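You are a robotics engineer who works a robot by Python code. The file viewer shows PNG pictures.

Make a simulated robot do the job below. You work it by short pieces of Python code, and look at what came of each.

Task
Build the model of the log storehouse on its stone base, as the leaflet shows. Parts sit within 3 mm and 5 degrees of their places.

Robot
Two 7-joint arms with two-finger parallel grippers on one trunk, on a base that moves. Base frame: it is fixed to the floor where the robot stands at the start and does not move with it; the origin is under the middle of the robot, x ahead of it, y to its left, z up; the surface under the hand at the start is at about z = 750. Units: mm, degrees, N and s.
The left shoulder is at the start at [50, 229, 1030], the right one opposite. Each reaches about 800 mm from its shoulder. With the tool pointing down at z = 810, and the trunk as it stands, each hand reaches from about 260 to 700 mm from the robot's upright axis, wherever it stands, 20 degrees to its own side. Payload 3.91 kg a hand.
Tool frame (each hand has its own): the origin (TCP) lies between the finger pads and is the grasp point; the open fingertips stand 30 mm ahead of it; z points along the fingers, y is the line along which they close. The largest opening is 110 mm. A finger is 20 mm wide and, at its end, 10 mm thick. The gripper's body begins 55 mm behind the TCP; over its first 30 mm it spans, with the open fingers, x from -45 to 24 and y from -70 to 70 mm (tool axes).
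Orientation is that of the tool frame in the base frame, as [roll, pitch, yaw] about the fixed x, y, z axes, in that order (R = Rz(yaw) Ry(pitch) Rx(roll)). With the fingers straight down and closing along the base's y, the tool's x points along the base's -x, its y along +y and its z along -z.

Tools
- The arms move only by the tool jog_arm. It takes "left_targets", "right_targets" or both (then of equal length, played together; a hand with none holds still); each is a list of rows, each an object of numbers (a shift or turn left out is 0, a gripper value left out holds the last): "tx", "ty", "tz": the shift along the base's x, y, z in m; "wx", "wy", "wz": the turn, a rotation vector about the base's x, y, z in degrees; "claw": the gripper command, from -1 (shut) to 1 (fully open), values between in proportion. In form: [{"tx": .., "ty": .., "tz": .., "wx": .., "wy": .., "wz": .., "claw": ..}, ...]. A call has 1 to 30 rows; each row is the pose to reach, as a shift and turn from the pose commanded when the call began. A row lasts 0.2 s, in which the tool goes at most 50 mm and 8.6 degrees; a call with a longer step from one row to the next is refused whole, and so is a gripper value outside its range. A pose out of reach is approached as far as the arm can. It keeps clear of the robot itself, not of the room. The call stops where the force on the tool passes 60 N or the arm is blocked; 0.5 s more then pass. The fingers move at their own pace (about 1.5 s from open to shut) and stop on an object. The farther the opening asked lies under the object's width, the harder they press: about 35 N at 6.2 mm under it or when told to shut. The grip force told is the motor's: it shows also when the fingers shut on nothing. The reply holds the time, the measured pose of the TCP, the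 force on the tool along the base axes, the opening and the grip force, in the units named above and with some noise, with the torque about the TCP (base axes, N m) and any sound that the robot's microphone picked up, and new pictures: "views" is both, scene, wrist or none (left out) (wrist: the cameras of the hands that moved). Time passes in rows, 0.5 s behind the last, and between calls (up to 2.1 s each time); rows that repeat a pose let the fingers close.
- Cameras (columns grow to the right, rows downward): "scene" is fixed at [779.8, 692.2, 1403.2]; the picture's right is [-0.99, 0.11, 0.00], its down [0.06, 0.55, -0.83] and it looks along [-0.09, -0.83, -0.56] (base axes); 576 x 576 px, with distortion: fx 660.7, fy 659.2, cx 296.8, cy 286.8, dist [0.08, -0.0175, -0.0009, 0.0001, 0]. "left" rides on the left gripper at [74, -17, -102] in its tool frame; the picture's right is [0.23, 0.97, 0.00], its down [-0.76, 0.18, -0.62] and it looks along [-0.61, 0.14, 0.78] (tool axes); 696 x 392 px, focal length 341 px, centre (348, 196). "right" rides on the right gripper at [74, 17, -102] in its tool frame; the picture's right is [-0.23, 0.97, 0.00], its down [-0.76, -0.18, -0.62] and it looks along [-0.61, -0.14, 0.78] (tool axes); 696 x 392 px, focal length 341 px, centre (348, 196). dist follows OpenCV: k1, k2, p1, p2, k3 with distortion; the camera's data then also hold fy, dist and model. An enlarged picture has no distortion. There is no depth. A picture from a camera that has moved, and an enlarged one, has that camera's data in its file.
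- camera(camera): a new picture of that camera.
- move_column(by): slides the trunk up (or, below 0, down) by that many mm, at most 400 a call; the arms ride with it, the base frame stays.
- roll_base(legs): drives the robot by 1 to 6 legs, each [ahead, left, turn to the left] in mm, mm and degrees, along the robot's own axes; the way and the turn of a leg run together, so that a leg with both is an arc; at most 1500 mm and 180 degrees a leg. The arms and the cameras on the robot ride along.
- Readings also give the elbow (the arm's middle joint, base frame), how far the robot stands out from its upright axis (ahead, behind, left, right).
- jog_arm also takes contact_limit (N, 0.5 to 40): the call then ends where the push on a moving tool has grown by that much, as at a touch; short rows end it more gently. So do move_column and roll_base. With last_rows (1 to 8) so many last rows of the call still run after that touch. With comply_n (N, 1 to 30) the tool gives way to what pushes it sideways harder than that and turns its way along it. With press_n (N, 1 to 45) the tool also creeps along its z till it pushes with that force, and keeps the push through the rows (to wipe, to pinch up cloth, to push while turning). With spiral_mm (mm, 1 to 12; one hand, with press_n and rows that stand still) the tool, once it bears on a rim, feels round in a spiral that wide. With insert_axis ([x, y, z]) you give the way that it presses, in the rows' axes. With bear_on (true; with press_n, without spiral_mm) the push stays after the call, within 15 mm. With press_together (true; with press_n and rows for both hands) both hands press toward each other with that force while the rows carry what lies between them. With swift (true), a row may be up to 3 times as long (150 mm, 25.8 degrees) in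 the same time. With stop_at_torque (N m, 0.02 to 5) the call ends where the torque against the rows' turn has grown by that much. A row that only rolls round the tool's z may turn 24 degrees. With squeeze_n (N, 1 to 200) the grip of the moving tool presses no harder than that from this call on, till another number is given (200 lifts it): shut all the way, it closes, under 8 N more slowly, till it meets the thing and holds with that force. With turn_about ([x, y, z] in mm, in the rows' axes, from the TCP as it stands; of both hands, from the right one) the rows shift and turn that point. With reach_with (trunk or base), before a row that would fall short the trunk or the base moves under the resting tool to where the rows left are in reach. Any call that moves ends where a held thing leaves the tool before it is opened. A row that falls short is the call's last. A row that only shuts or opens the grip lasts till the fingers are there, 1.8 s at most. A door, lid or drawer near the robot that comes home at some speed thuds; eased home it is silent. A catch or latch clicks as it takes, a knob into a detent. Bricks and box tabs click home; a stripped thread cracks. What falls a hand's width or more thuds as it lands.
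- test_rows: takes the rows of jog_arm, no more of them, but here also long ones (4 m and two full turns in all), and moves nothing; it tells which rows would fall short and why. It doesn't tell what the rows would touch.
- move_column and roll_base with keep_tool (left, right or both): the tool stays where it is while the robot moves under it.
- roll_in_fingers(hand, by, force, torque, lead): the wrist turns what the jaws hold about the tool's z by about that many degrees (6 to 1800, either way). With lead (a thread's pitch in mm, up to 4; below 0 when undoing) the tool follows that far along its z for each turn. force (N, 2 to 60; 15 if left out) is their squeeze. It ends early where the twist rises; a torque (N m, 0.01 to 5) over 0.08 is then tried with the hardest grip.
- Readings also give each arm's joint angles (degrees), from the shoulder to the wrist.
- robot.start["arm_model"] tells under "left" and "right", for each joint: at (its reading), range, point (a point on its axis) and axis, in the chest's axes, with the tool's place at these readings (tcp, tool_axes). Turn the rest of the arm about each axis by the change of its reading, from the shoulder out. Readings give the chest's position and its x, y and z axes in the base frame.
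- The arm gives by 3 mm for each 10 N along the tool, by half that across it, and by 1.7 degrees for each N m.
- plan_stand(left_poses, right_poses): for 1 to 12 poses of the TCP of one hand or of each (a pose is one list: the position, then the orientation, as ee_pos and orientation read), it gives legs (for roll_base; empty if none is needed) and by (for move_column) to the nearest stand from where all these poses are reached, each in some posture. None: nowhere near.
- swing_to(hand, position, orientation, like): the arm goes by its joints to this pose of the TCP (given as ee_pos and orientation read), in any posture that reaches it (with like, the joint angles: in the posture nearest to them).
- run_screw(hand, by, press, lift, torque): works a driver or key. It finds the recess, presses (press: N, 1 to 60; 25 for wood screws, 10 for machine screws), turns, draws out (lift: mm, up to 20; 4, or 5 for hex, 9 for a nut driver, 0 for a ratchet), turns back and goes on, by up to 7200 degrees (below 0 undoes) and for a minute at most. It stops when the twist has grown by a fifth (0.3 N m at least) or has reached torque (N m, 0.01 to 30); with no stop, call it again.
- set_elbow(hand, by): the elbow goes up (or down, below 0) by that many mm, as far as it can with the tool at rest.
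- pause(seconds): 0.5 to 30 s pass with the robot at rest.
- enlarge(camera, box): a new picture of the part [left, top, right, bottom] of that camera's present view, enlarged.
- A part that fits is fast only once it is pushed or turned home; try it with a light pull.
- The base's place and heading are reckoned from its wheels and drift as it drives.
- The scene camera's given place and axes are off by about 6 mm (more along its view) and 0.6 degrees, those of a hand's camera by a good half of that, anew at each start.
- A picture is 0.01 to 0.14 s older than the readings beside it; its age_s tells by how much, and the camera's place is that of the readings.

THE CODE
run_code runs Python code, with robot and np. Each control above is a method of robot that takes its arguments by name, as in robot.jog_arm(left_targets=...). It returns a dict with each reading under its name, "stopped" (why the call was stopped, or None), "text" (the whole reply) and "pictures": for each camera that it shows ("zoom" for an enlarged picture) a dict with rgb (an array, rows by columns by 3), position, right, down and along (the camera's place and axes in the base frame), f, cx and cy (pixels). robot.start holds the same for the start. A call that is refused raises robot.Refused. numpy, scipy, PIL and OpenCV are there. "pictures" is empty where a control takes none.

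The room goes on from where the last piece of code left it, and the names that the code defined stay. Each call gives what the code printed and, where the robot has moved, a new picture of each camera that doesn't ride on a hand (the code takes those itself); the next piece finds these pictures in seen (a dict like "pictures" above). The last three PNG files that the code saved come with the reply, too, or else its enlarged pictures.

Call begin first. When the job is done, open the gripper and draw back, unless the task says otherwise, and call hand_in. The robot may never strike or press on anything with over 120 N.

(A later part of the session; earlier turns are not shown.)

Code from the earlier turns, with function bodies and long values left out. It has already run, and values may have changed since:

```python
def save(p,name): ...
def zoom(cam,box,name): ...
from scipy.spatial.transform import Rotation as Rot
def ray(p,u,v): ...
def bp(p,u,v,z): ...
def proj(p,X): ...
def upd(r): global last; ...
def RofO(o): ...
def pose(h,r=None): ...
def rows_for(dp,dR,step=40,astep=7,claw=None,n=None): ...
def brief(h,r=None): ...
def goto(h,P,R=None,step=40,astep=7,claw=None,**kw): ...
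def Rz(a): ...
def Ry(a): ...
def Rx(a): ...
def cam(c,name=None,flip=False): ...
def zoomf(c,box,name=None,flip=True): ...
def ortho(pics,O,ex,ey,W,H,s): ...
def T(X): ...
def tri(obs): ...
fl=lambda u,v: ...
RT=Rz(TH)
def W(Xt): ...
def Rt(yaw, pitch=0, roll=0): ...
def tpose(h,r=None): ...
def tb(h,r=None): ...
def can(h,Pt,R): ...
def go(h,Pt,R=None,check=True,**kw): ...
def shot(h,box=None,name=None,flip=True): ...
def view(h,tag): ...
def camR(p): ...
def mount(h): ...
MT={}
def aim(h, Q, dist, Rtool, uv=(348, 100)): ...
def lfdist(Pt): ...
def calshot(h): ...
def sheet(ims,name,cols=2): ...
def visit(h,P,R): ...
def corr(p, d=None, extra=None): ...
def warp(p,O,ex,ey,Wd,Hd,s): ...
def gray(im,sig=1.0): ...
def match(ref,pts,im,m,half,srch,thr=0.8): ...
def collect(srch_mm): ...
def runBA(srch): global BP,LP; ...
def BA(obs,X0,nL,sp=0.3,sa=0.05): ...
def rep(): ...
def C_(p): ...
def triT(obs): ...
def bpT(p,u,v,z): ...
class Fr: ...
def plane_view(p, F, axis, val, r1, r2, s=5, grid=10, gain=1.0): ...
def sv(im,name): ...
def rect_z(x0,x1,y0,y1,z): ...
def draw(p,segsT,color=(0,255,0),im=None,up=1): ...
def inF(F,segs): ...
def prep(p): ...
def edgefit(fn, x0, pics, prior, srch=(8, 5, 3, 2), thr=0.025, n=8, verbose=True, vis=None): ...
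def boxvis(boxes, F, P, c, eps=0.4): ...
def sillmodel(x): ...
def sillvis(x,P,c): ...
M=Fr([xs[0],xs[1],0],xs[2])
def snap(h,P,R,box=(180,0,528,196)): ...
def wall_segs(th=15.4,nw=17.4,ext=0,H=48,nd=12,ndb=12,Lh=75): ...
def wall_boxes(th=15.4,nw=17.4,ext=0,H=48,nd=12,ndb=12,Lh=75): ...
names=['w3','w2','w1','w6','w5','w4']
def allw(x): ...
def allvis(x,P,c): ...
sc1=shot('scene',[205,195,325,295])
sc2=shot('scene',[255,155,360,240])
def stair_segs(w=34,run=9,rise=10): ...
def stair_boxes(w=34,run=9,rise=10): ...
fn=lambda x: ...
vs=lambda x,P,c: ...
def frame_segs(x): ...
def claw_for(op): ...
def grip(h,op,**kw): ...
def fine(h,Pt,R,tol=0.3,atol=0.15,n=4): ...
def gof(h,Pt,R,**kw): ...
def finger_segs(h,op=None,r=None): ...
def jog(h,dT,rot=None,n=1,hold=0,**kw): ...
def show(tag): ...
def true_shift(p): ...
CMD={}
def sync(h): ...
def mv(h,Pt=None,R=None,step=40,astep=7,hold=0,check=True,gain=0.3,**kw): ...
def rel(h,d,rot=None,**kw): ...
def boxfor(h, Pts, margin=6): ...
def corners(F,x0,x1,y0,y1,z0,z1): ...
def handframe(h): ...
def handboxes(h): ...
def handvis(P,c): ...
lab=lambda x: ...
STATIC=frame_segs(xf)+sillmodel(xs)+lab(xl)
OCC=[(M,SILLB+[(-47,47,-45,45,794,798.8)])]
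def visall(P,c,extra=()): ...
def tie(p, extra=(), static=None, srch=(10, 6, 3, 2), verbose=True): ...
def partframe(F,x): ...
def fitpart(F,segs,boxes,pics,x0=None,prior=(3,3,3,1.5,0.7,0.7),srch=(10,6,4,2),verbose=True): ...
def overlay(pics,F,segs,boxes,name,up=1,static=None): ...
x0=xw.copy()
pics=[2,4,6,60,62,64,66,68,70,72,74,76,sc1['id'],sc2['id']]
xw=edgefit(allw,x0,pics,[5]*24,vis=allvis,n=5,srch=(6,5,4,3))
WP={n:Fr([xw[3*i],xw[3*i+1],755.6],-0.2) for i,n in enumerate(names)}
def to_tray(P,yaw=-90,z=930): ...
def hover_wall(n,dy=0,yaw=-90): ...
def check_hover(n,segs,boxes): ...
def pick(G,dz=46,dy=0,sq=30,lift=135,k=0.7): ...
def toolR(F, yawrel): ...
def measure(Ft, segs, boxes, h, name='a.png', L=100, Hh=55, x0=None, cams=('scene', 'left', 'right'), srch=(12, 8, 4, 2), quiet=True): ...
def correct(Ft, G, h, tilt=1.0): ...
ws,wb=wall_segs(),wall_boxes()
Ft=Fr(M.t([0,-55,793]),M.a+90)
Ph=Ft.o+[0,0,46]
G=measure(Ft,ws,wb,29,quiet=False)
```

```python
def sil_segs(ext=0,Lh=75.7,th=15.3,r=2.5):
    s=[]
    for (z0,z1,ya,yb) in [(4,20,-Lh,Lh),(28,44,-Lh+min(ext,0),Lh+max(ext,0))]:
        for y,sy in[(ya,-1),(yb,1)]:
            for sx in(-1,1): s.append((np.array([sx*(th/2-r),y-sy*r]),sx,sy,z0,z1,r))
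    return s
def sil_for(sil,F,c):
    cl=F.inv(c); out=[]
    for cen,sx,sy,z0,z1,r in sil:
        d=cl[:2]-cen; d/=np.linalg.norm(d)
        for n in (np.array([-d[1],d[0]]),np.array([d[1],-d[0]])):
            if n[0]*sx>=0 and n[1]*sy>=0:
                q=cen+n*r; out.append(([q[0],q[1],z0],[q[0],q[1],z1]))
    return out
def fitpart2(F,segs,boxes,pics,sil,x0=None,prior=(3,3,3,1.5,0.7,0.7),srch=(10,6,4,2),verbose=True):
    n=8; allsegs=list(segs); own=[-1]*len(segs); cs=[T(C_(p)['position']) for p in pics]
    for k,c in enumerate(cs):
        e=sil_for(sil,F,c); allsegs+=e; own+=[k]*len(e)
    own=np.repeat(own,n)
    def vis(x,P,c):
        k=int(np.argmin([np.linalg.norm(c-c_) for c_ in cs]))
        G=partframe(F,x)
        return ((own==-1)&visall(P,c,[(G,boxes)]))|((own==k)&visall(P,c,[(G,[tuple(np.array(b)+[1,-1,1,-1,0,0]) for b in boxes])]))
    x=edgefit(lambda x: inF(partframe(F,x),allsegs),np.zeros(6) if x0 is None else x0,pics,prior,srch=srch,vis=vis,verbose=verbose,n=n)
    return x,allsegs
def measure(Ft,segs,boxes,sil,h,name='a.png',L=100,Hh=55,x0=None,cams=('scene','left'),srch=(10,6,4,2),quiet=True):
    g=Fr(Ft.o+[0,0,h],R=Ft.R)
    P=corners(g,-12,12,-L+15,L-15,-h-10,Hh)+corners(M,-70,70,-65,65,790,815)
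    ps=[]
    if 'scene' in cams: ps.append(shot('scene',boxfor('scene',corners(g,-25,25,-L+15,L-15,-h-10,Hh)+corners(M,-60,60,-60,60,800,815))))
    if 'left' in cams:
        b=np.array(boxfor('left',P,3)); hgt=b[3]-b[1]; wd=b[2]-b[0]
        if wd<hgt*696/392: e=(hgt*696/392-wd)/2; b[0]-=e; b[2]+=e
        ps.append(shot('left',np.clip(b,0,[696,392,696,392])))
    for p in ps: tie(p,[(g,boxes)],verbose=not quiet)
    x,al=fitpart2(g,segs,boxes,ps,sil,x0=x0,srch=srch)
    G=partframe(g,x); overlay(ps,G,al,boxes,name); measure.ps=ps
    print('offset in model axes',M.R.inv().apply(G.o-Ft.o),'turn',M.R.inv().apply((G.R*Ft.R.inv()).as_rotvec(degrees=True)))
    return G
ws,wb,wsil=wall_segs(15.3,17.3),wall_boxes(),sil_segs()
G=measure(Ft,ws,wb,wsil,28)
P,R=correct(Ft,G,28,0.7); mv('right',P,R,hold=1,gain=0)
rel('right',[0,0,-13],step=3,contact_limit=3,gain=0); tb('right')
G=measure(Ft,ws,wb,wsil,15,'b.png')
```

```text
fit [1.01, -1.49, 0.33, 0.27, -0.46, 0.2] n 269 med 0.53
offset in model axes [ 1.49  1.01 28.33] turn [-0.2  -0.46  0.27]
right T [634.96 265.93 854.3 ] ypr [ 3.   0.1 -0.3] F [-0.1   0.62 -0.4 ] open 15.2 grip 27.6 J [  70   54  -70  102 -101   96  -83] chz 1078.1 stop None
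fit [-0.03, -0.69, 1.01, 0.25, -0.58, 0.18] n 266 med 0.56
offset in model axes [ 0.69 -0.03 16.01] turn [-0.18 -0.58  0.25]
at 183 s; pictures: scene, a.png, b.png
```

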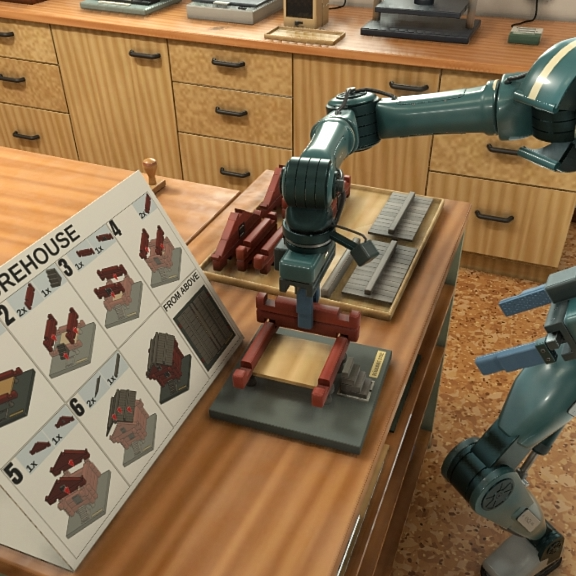

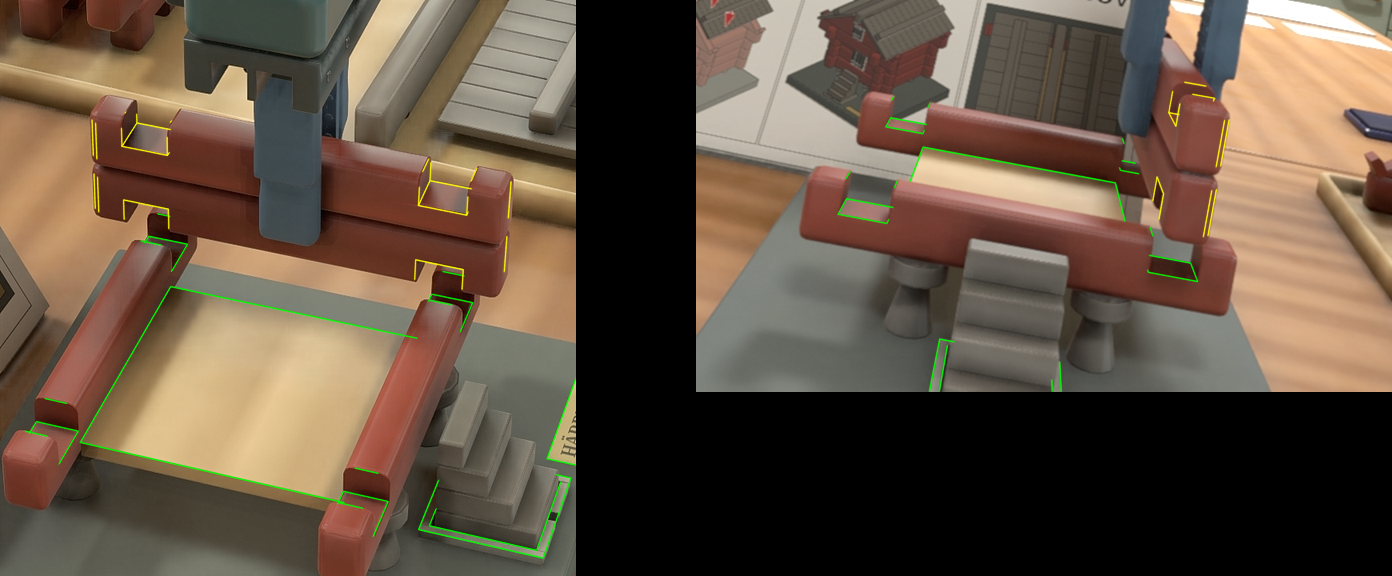

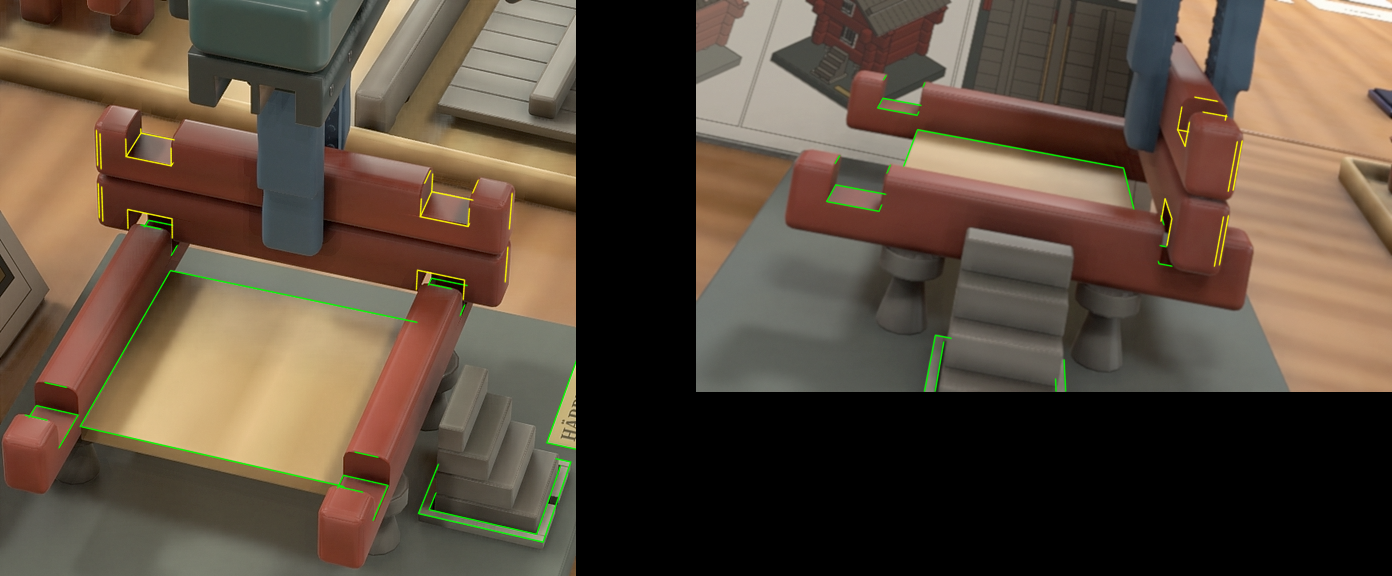

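```python
def lower(dist,lim=4,step=1.0):
    z0=CMD['right'][0][2]; P0,R0=CMD['right']
    rows=rows_for(np.array([0,0,-dist]),Rot.identity(),step=max(step,dist/30))
    r=upd(robot.jog_arm(right_targets=rows,contact_limit=lim))
    z=r['right_ee_pos'][2] if r['stopped'] else z0-dist
    CMD['right']=[np.array([P0[0],P0[1],z]),R0]
    print('lowered',round(z0-z,1),'|',(r['stopped'] or '')[:60],[l for l in r['text'].split('\n') if 'sound' in l or 'heard' in l]); tb('right',dict(r,stopped=None)); return z0-z
rel('right',M.R.apply([-0.7,0,0]),hold=1)
lower(19)
G=measure(Ft,ws,wb,wsil,0,'b.png')
```

```text
lowered 14.3 | stopped in row 18 (right hand): the force on the tool change []
right T [634.74 265.7  840.4 ] ypr [ 3.1 -0.1 -0.2] F [-0.44 -0.23 -0.3 ] open 15.2 grip 28.4 J [  68   54  -70  102 -102   94  -83] chz 1078.1 stop None
fit [-0.68, 0.12, 0.2, 0.22, -0.43, 1.14] n 226 med 0.55
offset in model axes [-0.12 -0.68  0.2 ] turn [-1.14 -0.43  0.21]
at 187 s; pictures: scene, b.png
```

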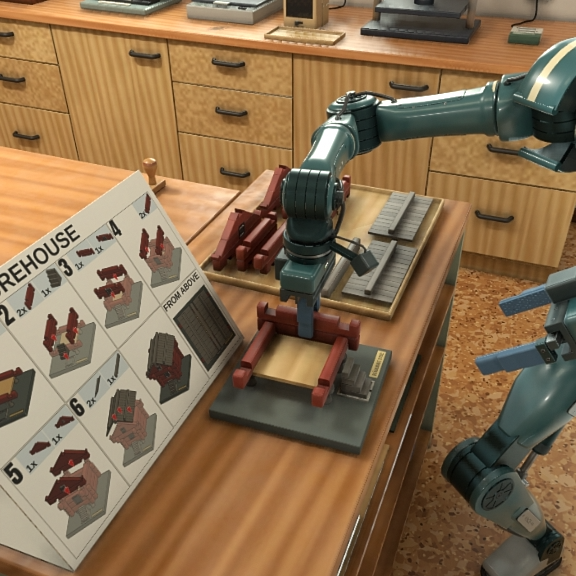

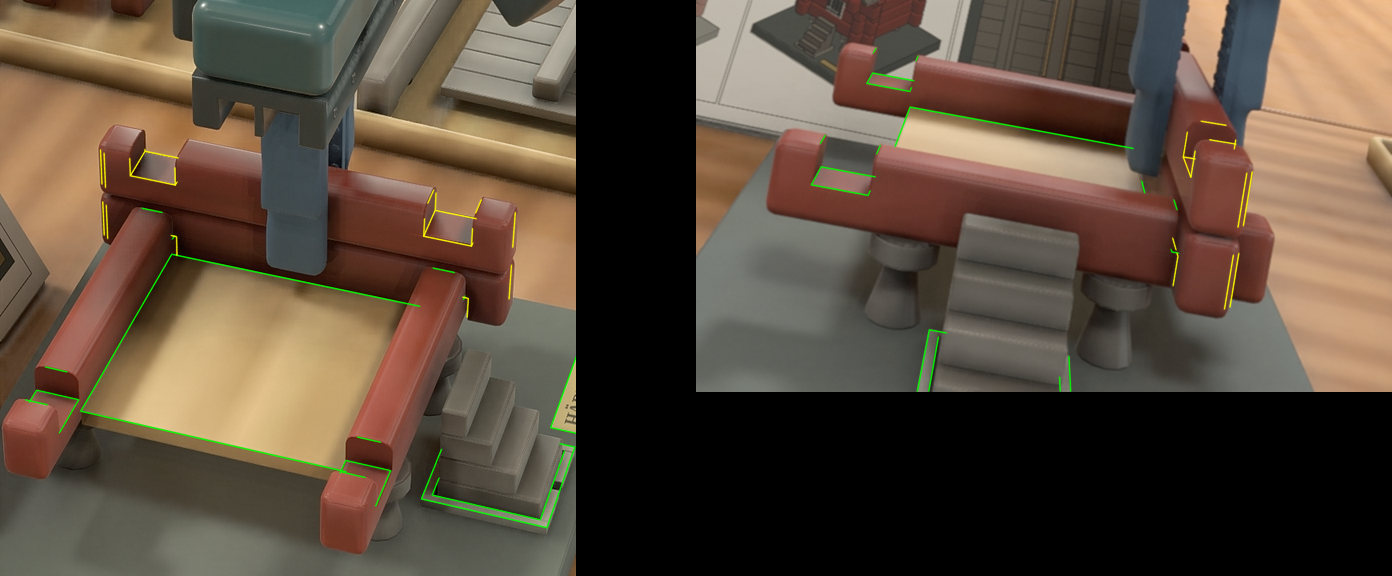

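```python
placed={}
def release(name,Ft,segs,boxes,sil,op=30,up=95,**kw):
    rel('right',[0,0,-0.6],hold=1)
    grip('right',op); upd(robot.pause(seconds=0.5)); tb('right')
    r=rel('right',[0,0,40],step=8,contact_limit=5)
    assert not r['stopped']
    rel('right',[0,0,up-40])
    G=measure(Ft,segs,boxes,sil,0,'b.png',**kw); placed[name]=G; OCC.append((G,boxes)); return G
G=release('side_R1',Ft,ws,wb,wsil)
Pg=hover_wall('w1'); G=check_hover('w1',ws,wb)
```

```text
right T [635.   266.07 839.7 ] ypr [ 3.1 -0.1 -0.2] F [-0.35 -0.19  0.7 ] open 30.3 grip 0.1 J [  68   54  -71  102 -102   94  -83] chz 1078.1 stop None
fit [-0.01, 0.33, -0.18, 0.21, -0.07, -0.26] n 311 med 0.49
offset in model axes [-0.33 -0.01 -0.18] turn [ 0.26 -0.07  0.21]
right T [831.88  10.37 842.8 ] ypr [-90.   -0.   -0.2] F [0.71 0.15 0.1 ] open 23.5 grip 0.0 J [ 61  89 -68  86 -90  82 -39] chz 1077.8 stop None
fit [0.59, -0.39, 0.68, -0.06, -0.0, 0.0] n 33 med 0.36
part in reading coords [832.37  11.51 756.28] hand [831.88  10.37 842.8 ] cmd [831.81  11.44 843.36]
at 197 s; pictures: scene, b.png, a.png
```

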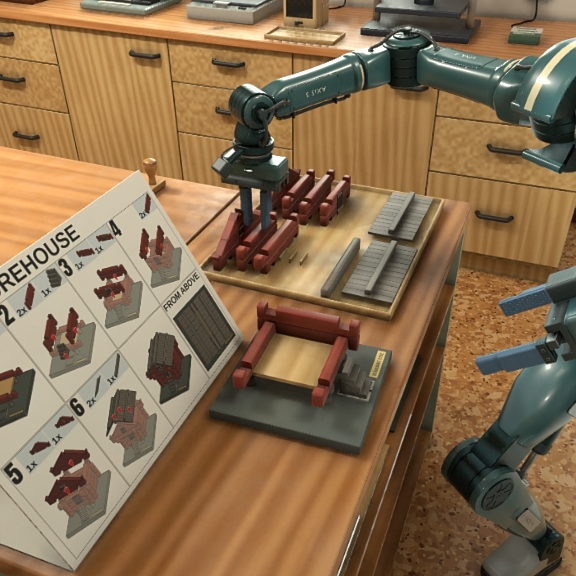

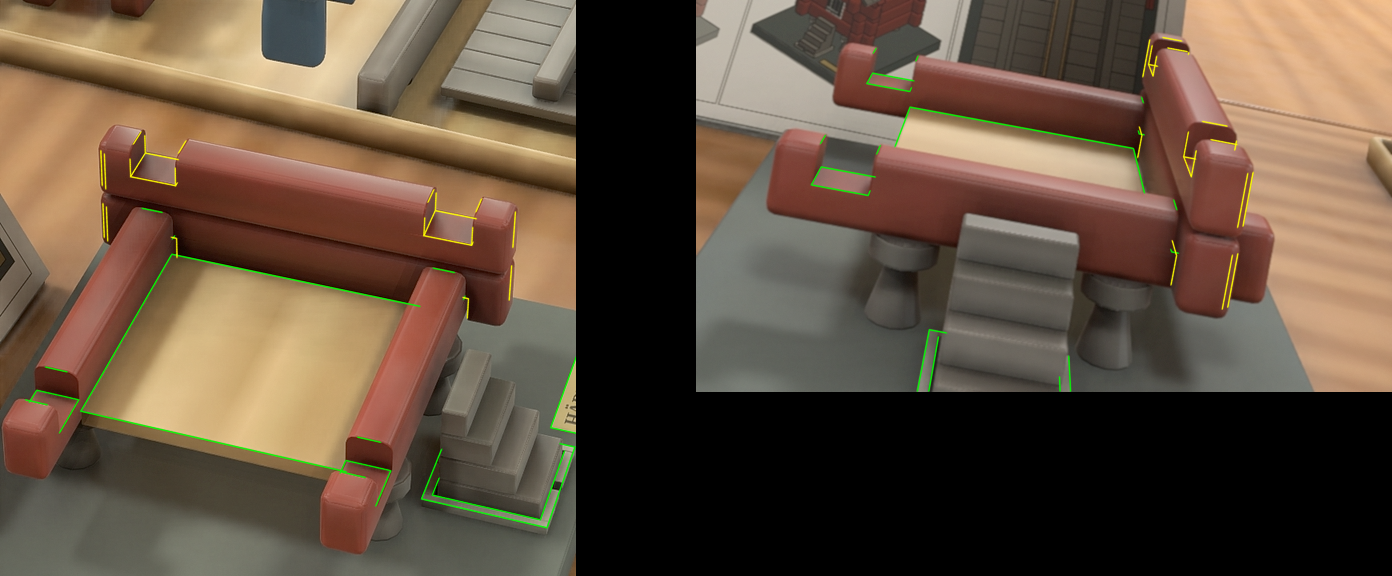

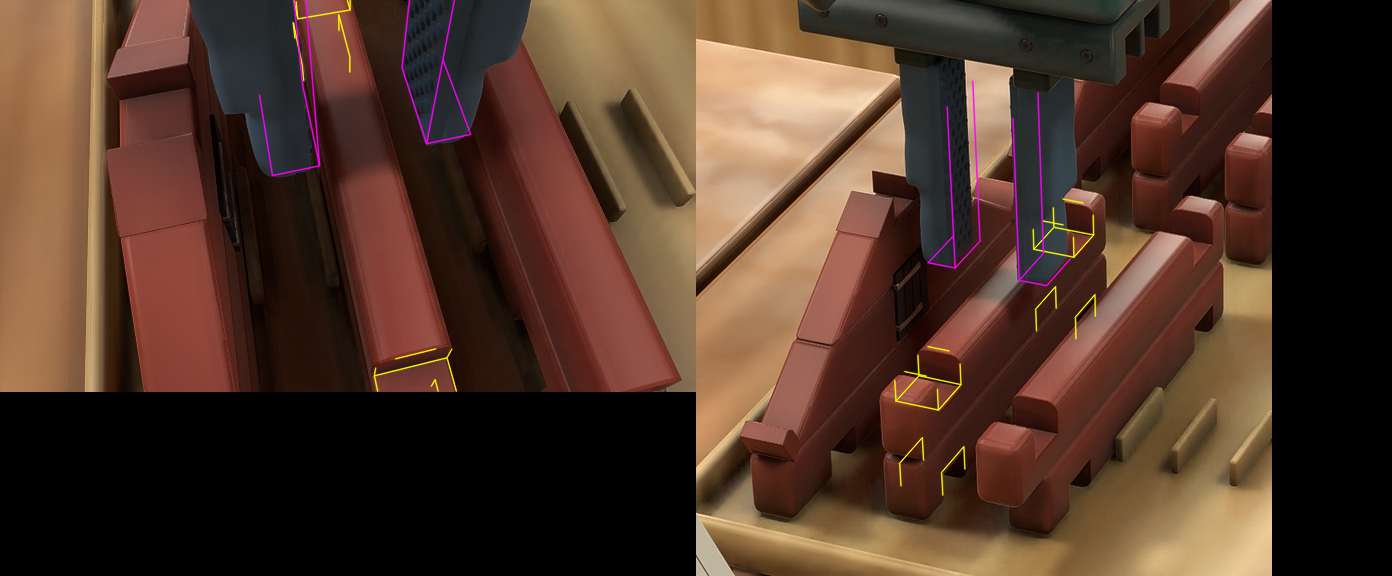

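```python
STATIC=STATIC+inF(placed['side_R1'],ws)
ok=pick(G,dy=-1); assert ok
def carry(Ft,yaw,dz=46,dy=0,h=29,z=935,via=(680,150)):
    Ph=Ft.t([0,dy,dz]); y0=-90
    mv('right',[via[0],via[1],z],Rt((yaw+y0)/2)); mv('right',[Ph[0],Ph[1],z],Rt(yaw))
    mv('right',Ph+[0,0,h+12],step=20); r=mv('right',Ph+[0,0,h],step=4,contact_limit=3); tb('right'); assert not r['stopped']
Ft=Fr(M.t([0,55,793]),M.a+90)
carry(Ft,M.a)
G=measure(Ft,ws,wb,wsil,29)
```

```text
right T [833.31  12.37 801.3 ] ypr [-90.    0.1  -0.3] F [-0.26 -0.59  0.5 ] open 23.5 grip 0.0 J [ 57  87 -71  84 -90  76 -40] chz 1077.8 stop None
right T [832.91  12.27 801.2 ] ypr [-90.1   0.1  -0.1] F [ 0.05 -0.09  0.5 ] open 15.1 grip 28.1 J [ 57  87 -71  84 -90  76 -39] chz 1077.8 stop None
right T [832.36  12.67 818.1 ] ypr [-90.1  -0.    0. ] F [-0.1  0.4  0.6] open 15.1 grip 28.0 J [ 58  88 -70  85 -90  78 -39] chz 1077.8 stop None
right T [833.05  11.79 936.7 ] ypr [-90.1  -0.   -0.1] F [ 0.05 -0.31 -0.5 ] open 15.1 grip 27.5 J [ 67  89 -58  86 -91  99 -39] chz 1077.8 stop None
right T [631.55 376.17 868.9 ] ypr [ 3.4 -0.1  0.1] F [ 0.28 -0.53  0.5 ] open 15.1 grip 27.8 J [  78   34  -75   78 -101   96  -87] chz 1077.1 stop None
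fit [0.32, 0.03, -0.51, 0.5, 0.19, -0.94] n 254 med 0.41
offset in model axes [-0.03  0.32 28.49] turn [0.94 0.19 0.5 ]
at 209 s; pictures: scene, a.png
```

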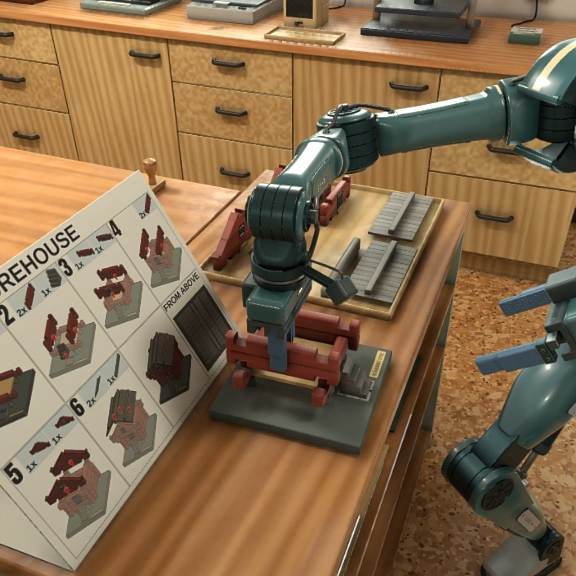

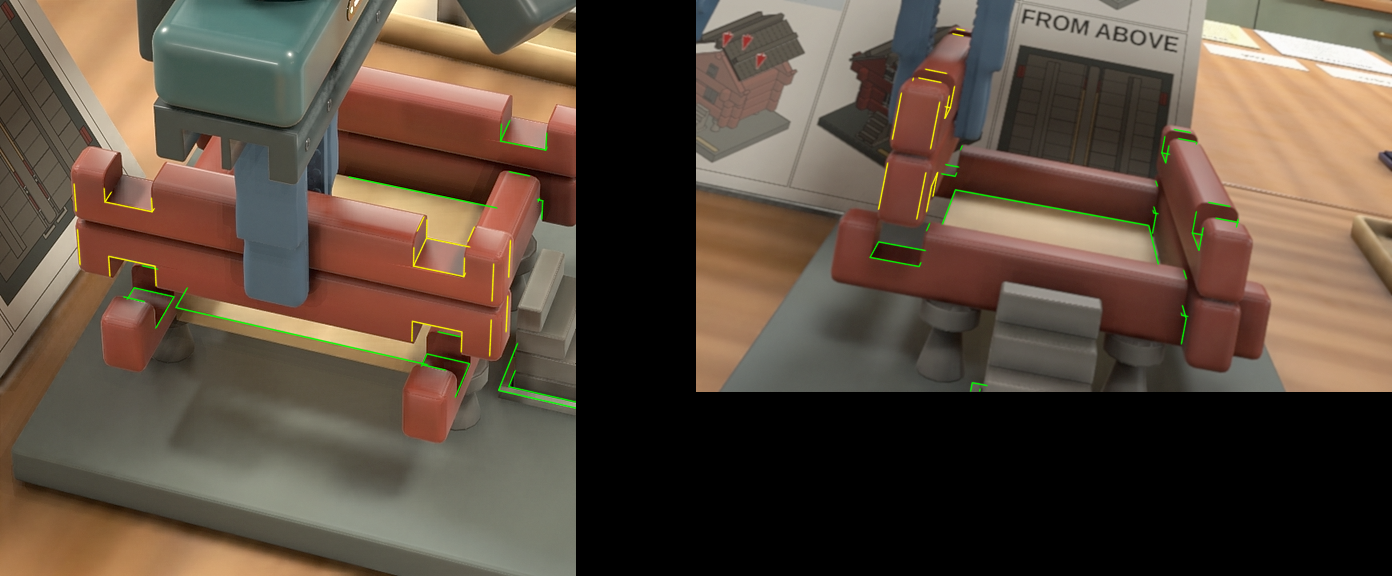

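```python
fitpart2.__defaults__=(None,(3,3,3,1.0,0.15,0.03),(10,6,4,2),True)
def approach(Ft,G,segs,boxes,sil,h1=15,**kw):
    h=(G.o-Ft.o)[2]
    P,R=correct(Ft,G,h,0.5); mv('right',P,R,hold=1,gain=0)
    r=rel('right',[0,0,h1-h],step=3,contact_limit=3,gain=0); assert not r['stopped']
    for i in range(3):
        G=measure(Ft,segs,boxes,sil,h1,'a.png',**kw)
        e=G.o-Ft.o; yaw=(G.R*Ft.R.inv()).as_rotvec(degrees=True)[2]
        if np.linalg.norm(e[:2])<0.5 and abs(yaw)<0.45 or i==2: break
        P,R=correct(Ft,G,e[2],0.0); mv('right',P,R,hold=1,gain=0)
    return G
G=approach(Ft,G,ws,wb,wsil)
lower(19)
G=measure(Ft,ws,wb,wsil,0,'b.png')
```

```text
fit [-0.09, -0.16, -0.52, -0.0, -0.07, 0.0] n 237 med 0.54
offset in model axes [ 0.16 -0.09 14.48] turn [-0.   -0.07 -0.  ]
lowered 14.5 | stopped in row 18 (right hand): the force on the tool change []
right T [630.12 376.54 840.3 ] ypr [ 2.8  0.1 -0.3] F [ 0.14 -0.27  1.1 ] open 15.1 grip 28.0 J [  76   34  -76   77 -103   94  -87] chz 1077.1 stop None
fit [0.66, 0.09, -0.23, -0.17, -0.06, -0.0] n 202 med 0.6
offset in model axes [-0.09  0.66 -0.23] turn [ 0.   -0.06 -0.17]
at 216 s; pictures: scene, a.png, b.png
```

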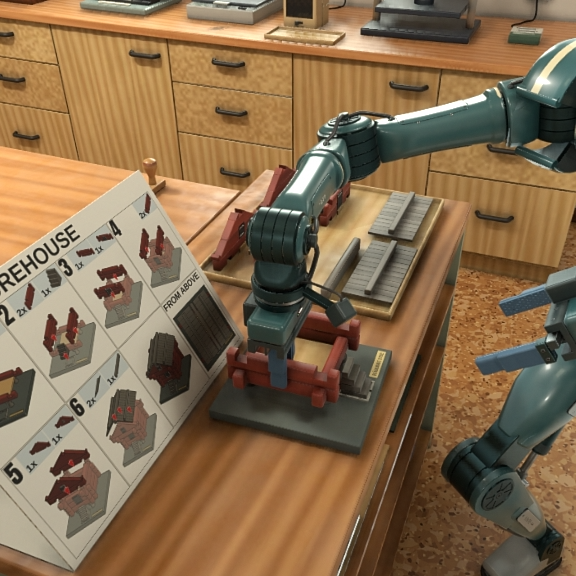

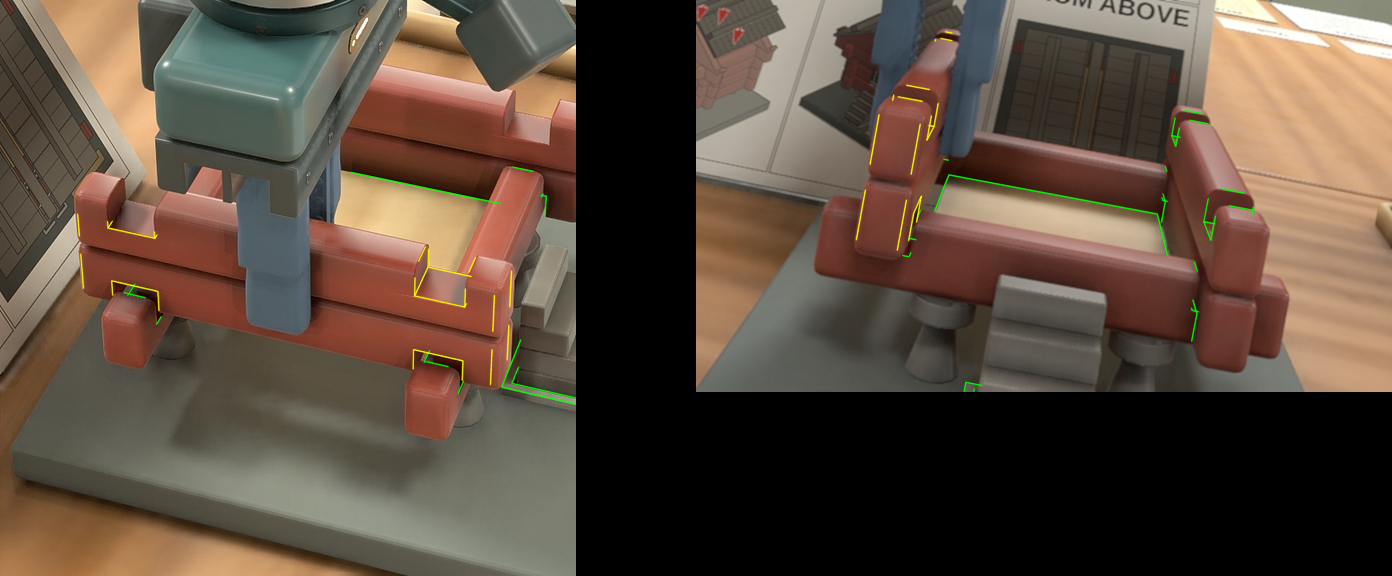

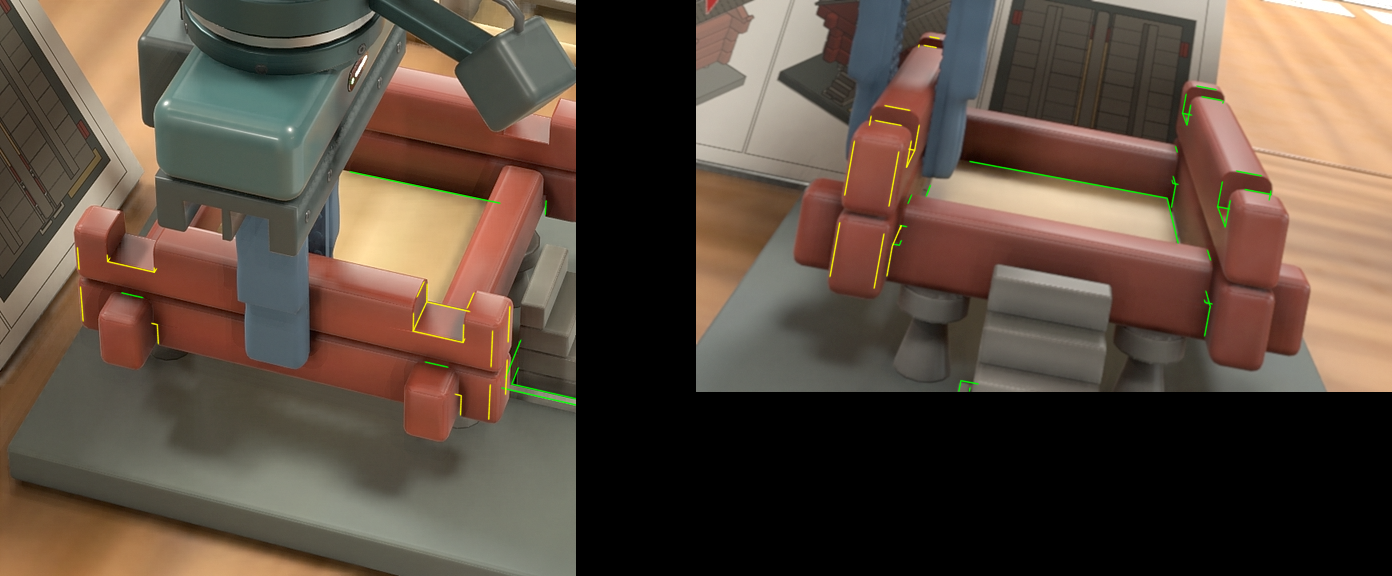

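```python
G=release('side_L1',Ft,ws,wb,wsil); STATIC=STATIC+inF(G,ws)
mv('right',[720,100,935],Rt(-50))
Pg=hover_wall('w4'); G=check_hover('w4',ws,wb)
```

```text
right T [629.03 376.87 839.2 ] ypr [ 2.8  0.1 -0.3] F [0.49 0.14 1.1 ] open 30.8 grip 0.2 J [  76   34  -76   77 -103   94  -86] chz 1077.1 stop None
fit [0.32, 0.14, -0.37, -0.33, -0.11, 0.0] n 302 med 0.56
offset in model axes [-0.14  0.32 -0.37] turn [ 0.   -0.11 -0.33]
right T [ 832.53 -198.42  843.5 ] ypr [-90.4   0.2  -0. ] F [ 0.05 -0.31 -0.5 ] open 23.3 grip 0.1 J [ 77 111 -92  80 -83  77 -67] chz 1078.6 stop None
fit [0.62, -0.19, 1.68, -0.24, -0.0, 0.0] n 34 med 0.72
part in reading coords [ 831.7  -198.43  757.28] hand [ 832.53 -198.42  843.5 ] cmd [ 831.52 -198.3   843.57]
at 226 s; pictures: scene, b.png, a.png
```

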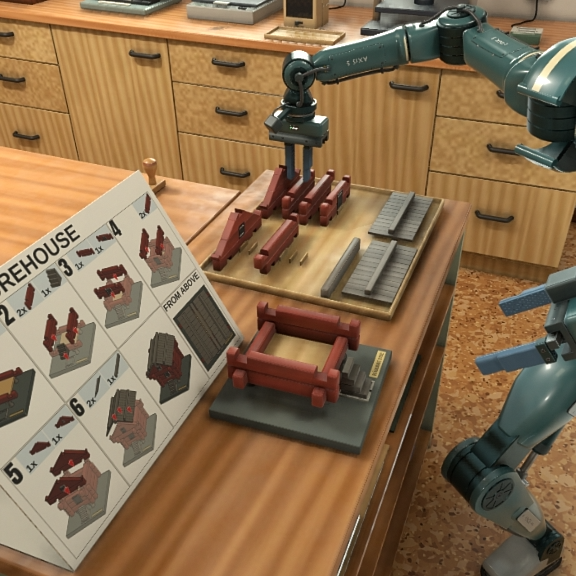

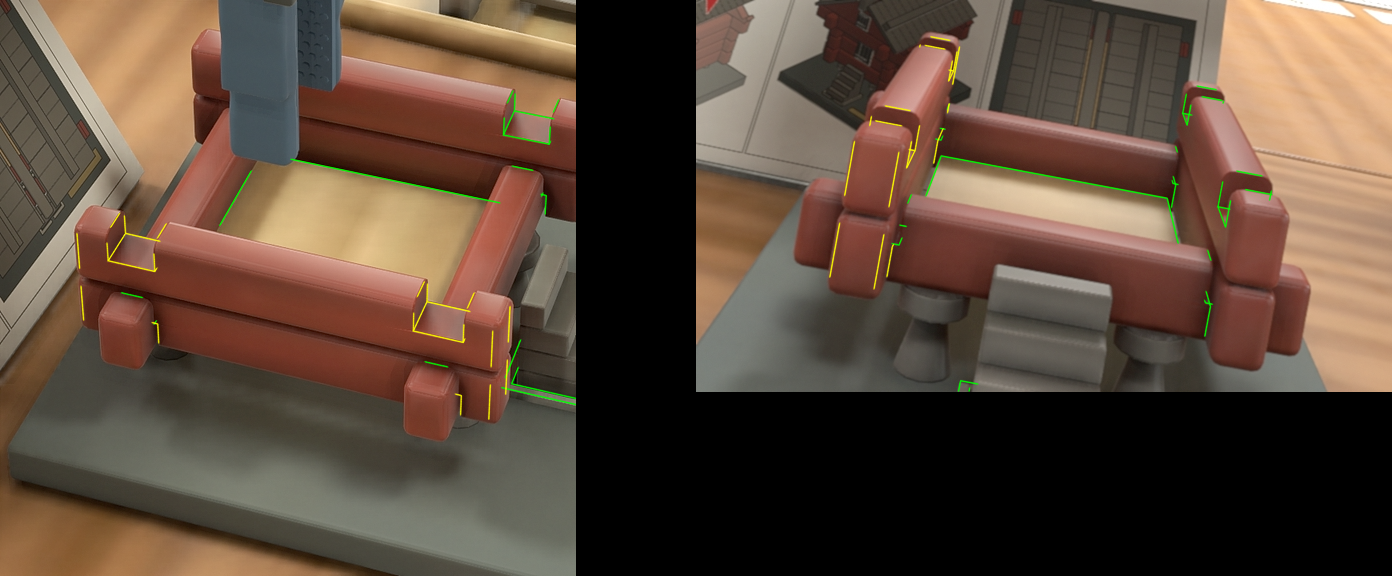

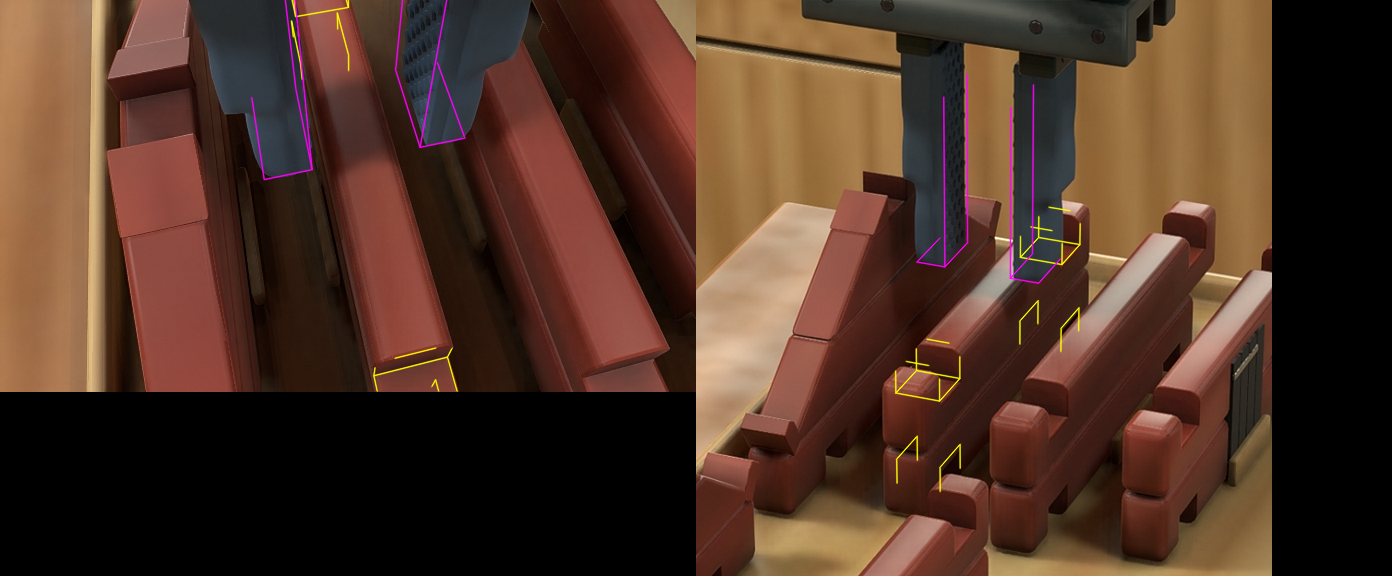

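```python
def tcp_of(p):
    mp,mR=MT[p['cam']]; R=Rot.from_matrix(camR(p))*mR.inv(); return T(p['position']-R.apply(mp))
def check_hover(n,segs,boxes):
    F=WP[n]
    a=shot('right',[230,0,470,200]); b=shot('scene',boxfor('scene',corners(F,-30,30,-80,80,0,100)))
    x=fitpart(F,segs,boxes,[a],prior=(2,1,.2,.3,.01,.01),srch=(12,8,4,3))
    G=partframe(F,x); hand=tcp_of(a); print('part',G.o,'hand by picture',hand,'cmd',CMD['right'][0])
    ims=[draw(p,finger_segs('right'),(255,0,255),draw(p,inF(G,segs),(255,255,0))) for p in (a,b)]
    sheet([ims[0][::-1,::-1],ims[1]],'a.png')
    G.o=G.o-hand+tpose('right')[0]
    return G
G=check_hover('w4',ws,wb)
ok=pick(G,dy=-0.5); assert ok
Ft=Fr(M.t([55,0,817]),M.a)
carry(Ft,M.a-90,z=945,via=(740,60))
G=measure(Ft,ws,wb,wsil,29)
```

```text
fit [0.39, -0.47, 0.06, -0.2, -0.0, 0.0] n 34 med 0.8
part [ 831.47 -198.71  755.66] hand by picture [ 832.13 -198.87  842.56] cmd [ 831.52 -198.3   843.57]
right T [ 830.54 -197.43  801.  ] ypr [-90.4   0.2  -0. ] F [ 1.2   0.29 -0.1 ] open 23.3 grip 0.0 J [ 76 109 -98  78 -81  70 -68] chz 1075.6 stop None
right T [ 830.63 -197.39  800.8 ] ypr [-90.4   0.2  -0. ] F [-0.4 -0.1  0.2] open 15.6 grip 29.0 J [ 76 109 -98  78 -81  70 -68] chz 1075.6 stop None
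right T [ 831.28 -198.4   818.3 ] ypr [-90.4   0.2  -0. ] F [ 0.41 -0.13 -0.8 ] open 15.6 grip 28.2 J [ 76 110 -95  79 -82  73 -68] chz 1075.6 stop None
right T [ 829.71 -198.44  936.  ] ypr [-90.4   0.2  -0. ] F [ 0.3  -1.65 -0.2 ] open 15.6 grip 28.5 J [ 78 112 -75  80 -86  94 -67] chz 1075.8 stop None
right T [688.45 324.43 891.9 ] ypr [-86.7   0.1  -0. ] F [-0.23  0.44 -0.8 ] open 15.6 grip 28.8 J [ 80  44 -73  80 -99  98  -4] chz 1080.6 stop None
fit [-0.4, 0.48, -0.5, 0.06, -0.22, 0.0] n 318 med 0.58
offset in model axes [-0.4   0.48 28.5 ] turn [-0.22  0.    0.06]
at 239 s; pictures: scene, a.png
```

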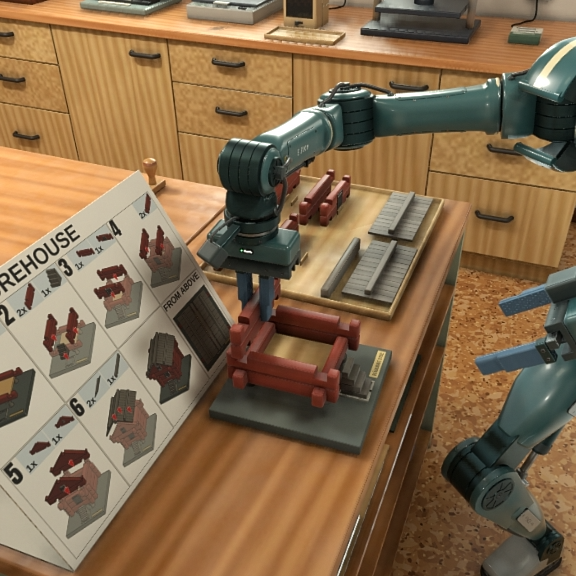

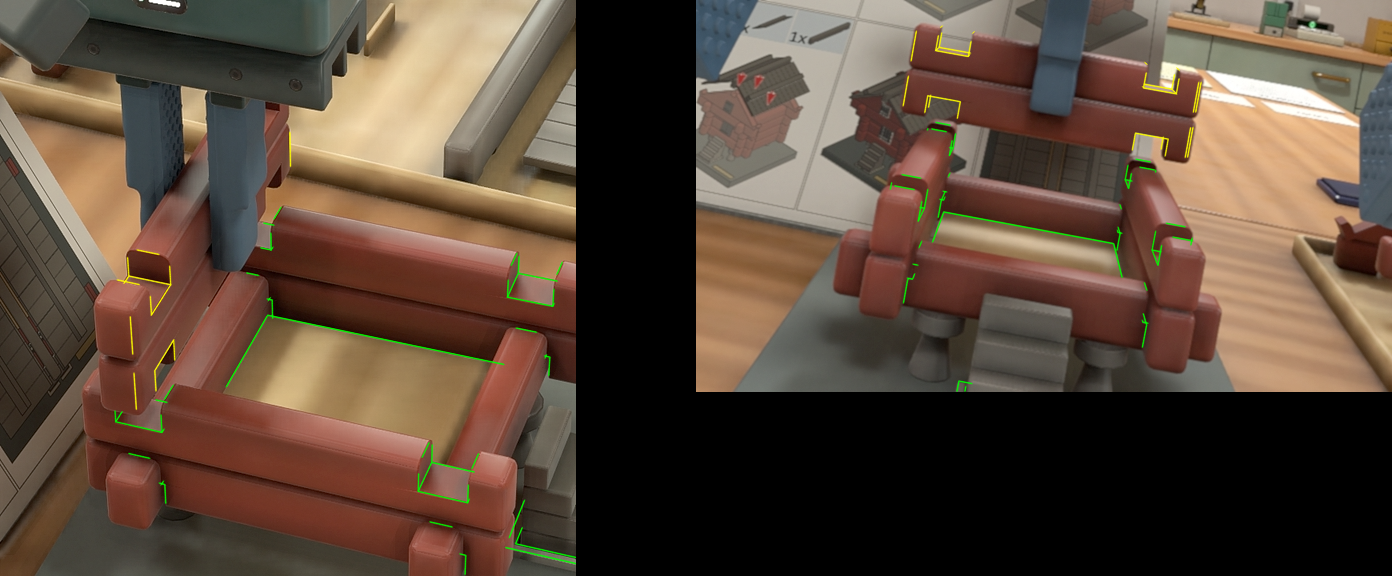

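```python
def between(pa,pb,z):
    # frame with local +y from pa to pb
    d=pb-pa; return Fr([(pa[0]+pb[0])/2,(pa[1]+pb[1])/2,z],np.degrees(np.arctan2(d[1],d[0]))-90)
Ft=between(placed['side_R1'].t([0,-55,36]),placed['side_L1'].t([0,-55,36]),817); print(M.inv(Ft.o),Ft.a-M.a)
G=approach(Ft,G,ws,wb,wsil)
lower(19)
G=measure(Ft,ws,wb,wsil,0,'b.png')
```

```text
[ 54.7    0.01 817.  ] -0.0847148785308871
fit [-0.21, -0.17, 0.26, 0.05, -0.14, 0.0] n 328 med 0.64
offset in model axes [-0.21 -0.17 15.26] turn [-0.14  0.    0.05]
lowered 16.4 | stopped in row 19 (right hand): the force on the tool change []
right T [689.29 324.76 862.1 ] ypr [-86.9   0.1  -0.1] F [-0.87 -0.91  0.5 ] open 15.6 grip 28.8 J [  77   44  -74   80 -100   95   -4] chz 1080.6 stop None
fit [0.15, -0.25, 0.01, -0.44, -0.18, -0.0] n 269 med 0.81
offset in model axes [ 0.15 -0.25  0.01] turn [-0.18 -0.   -0.44]
at 245 s; pictures: scene, a.png, b.png
```

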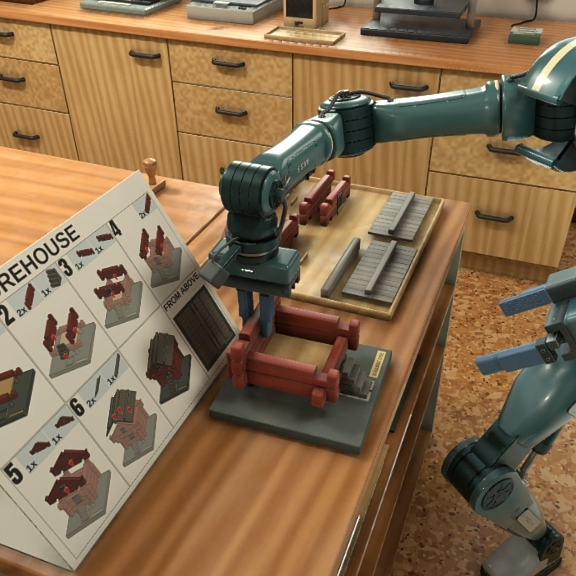

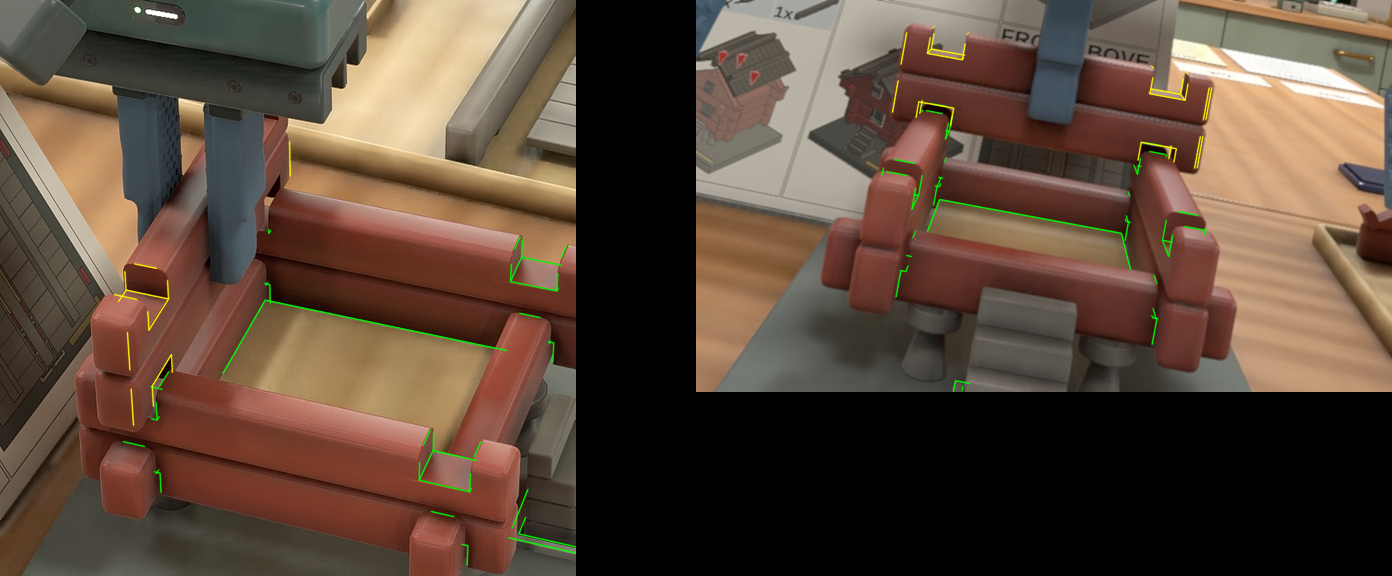

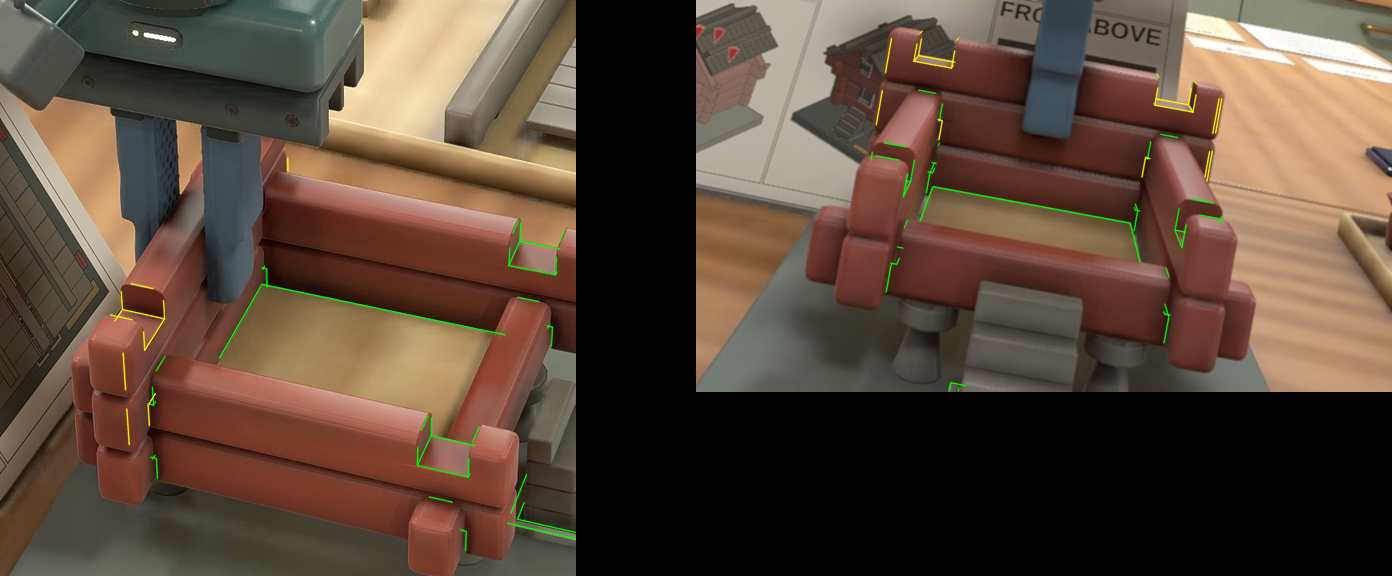

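```python
G=release('back1',Ft,ws,wb,wsil); STATIC=STATIC+inF(G,ws)
mv('right',[740,60,955],Rt(-90))
Pg=hover_wall('w6'); grip('right',28); G=check_hover('w6',ws,wb)
```

```text
right T [690.5  324.83 863.2 ] ypr [-86.9   0.1  -0.1] F [ 0.2 -0.8  0.5] open 30.5 grip 0.0 J [  77   44  -74   80 -100   95   -4] chz 1080.6 stop None
fit [0.33, -0.2, -0.04, -0.06, -0.15, 0.0] n 345 med 0.74
offset in model axes [ 0.33 -0.2  -0.04] turn [-0.15  0.   -0.06]
right T [ 749.62 -199.4   843.6 ] ypr [-90.3  -0.   -0.3] F [ 0.05 -0.31  0.1 ] open 24.7 grip 0.0 J [ 82 125 -95 101 -88  78 -60] chz 1076.8 stop None
fit [0.78, -0.09, 0.06, -0.15, -0.0, 0.0] n 34 med 0.52
part [ 749.6  -197.9   755.66] hand by picture [ 749.77 -198.57  842.73] cmd [ 749.06 -198.29  843.6 ]
at 256 s; pictures: scene, b.png, a.png
```

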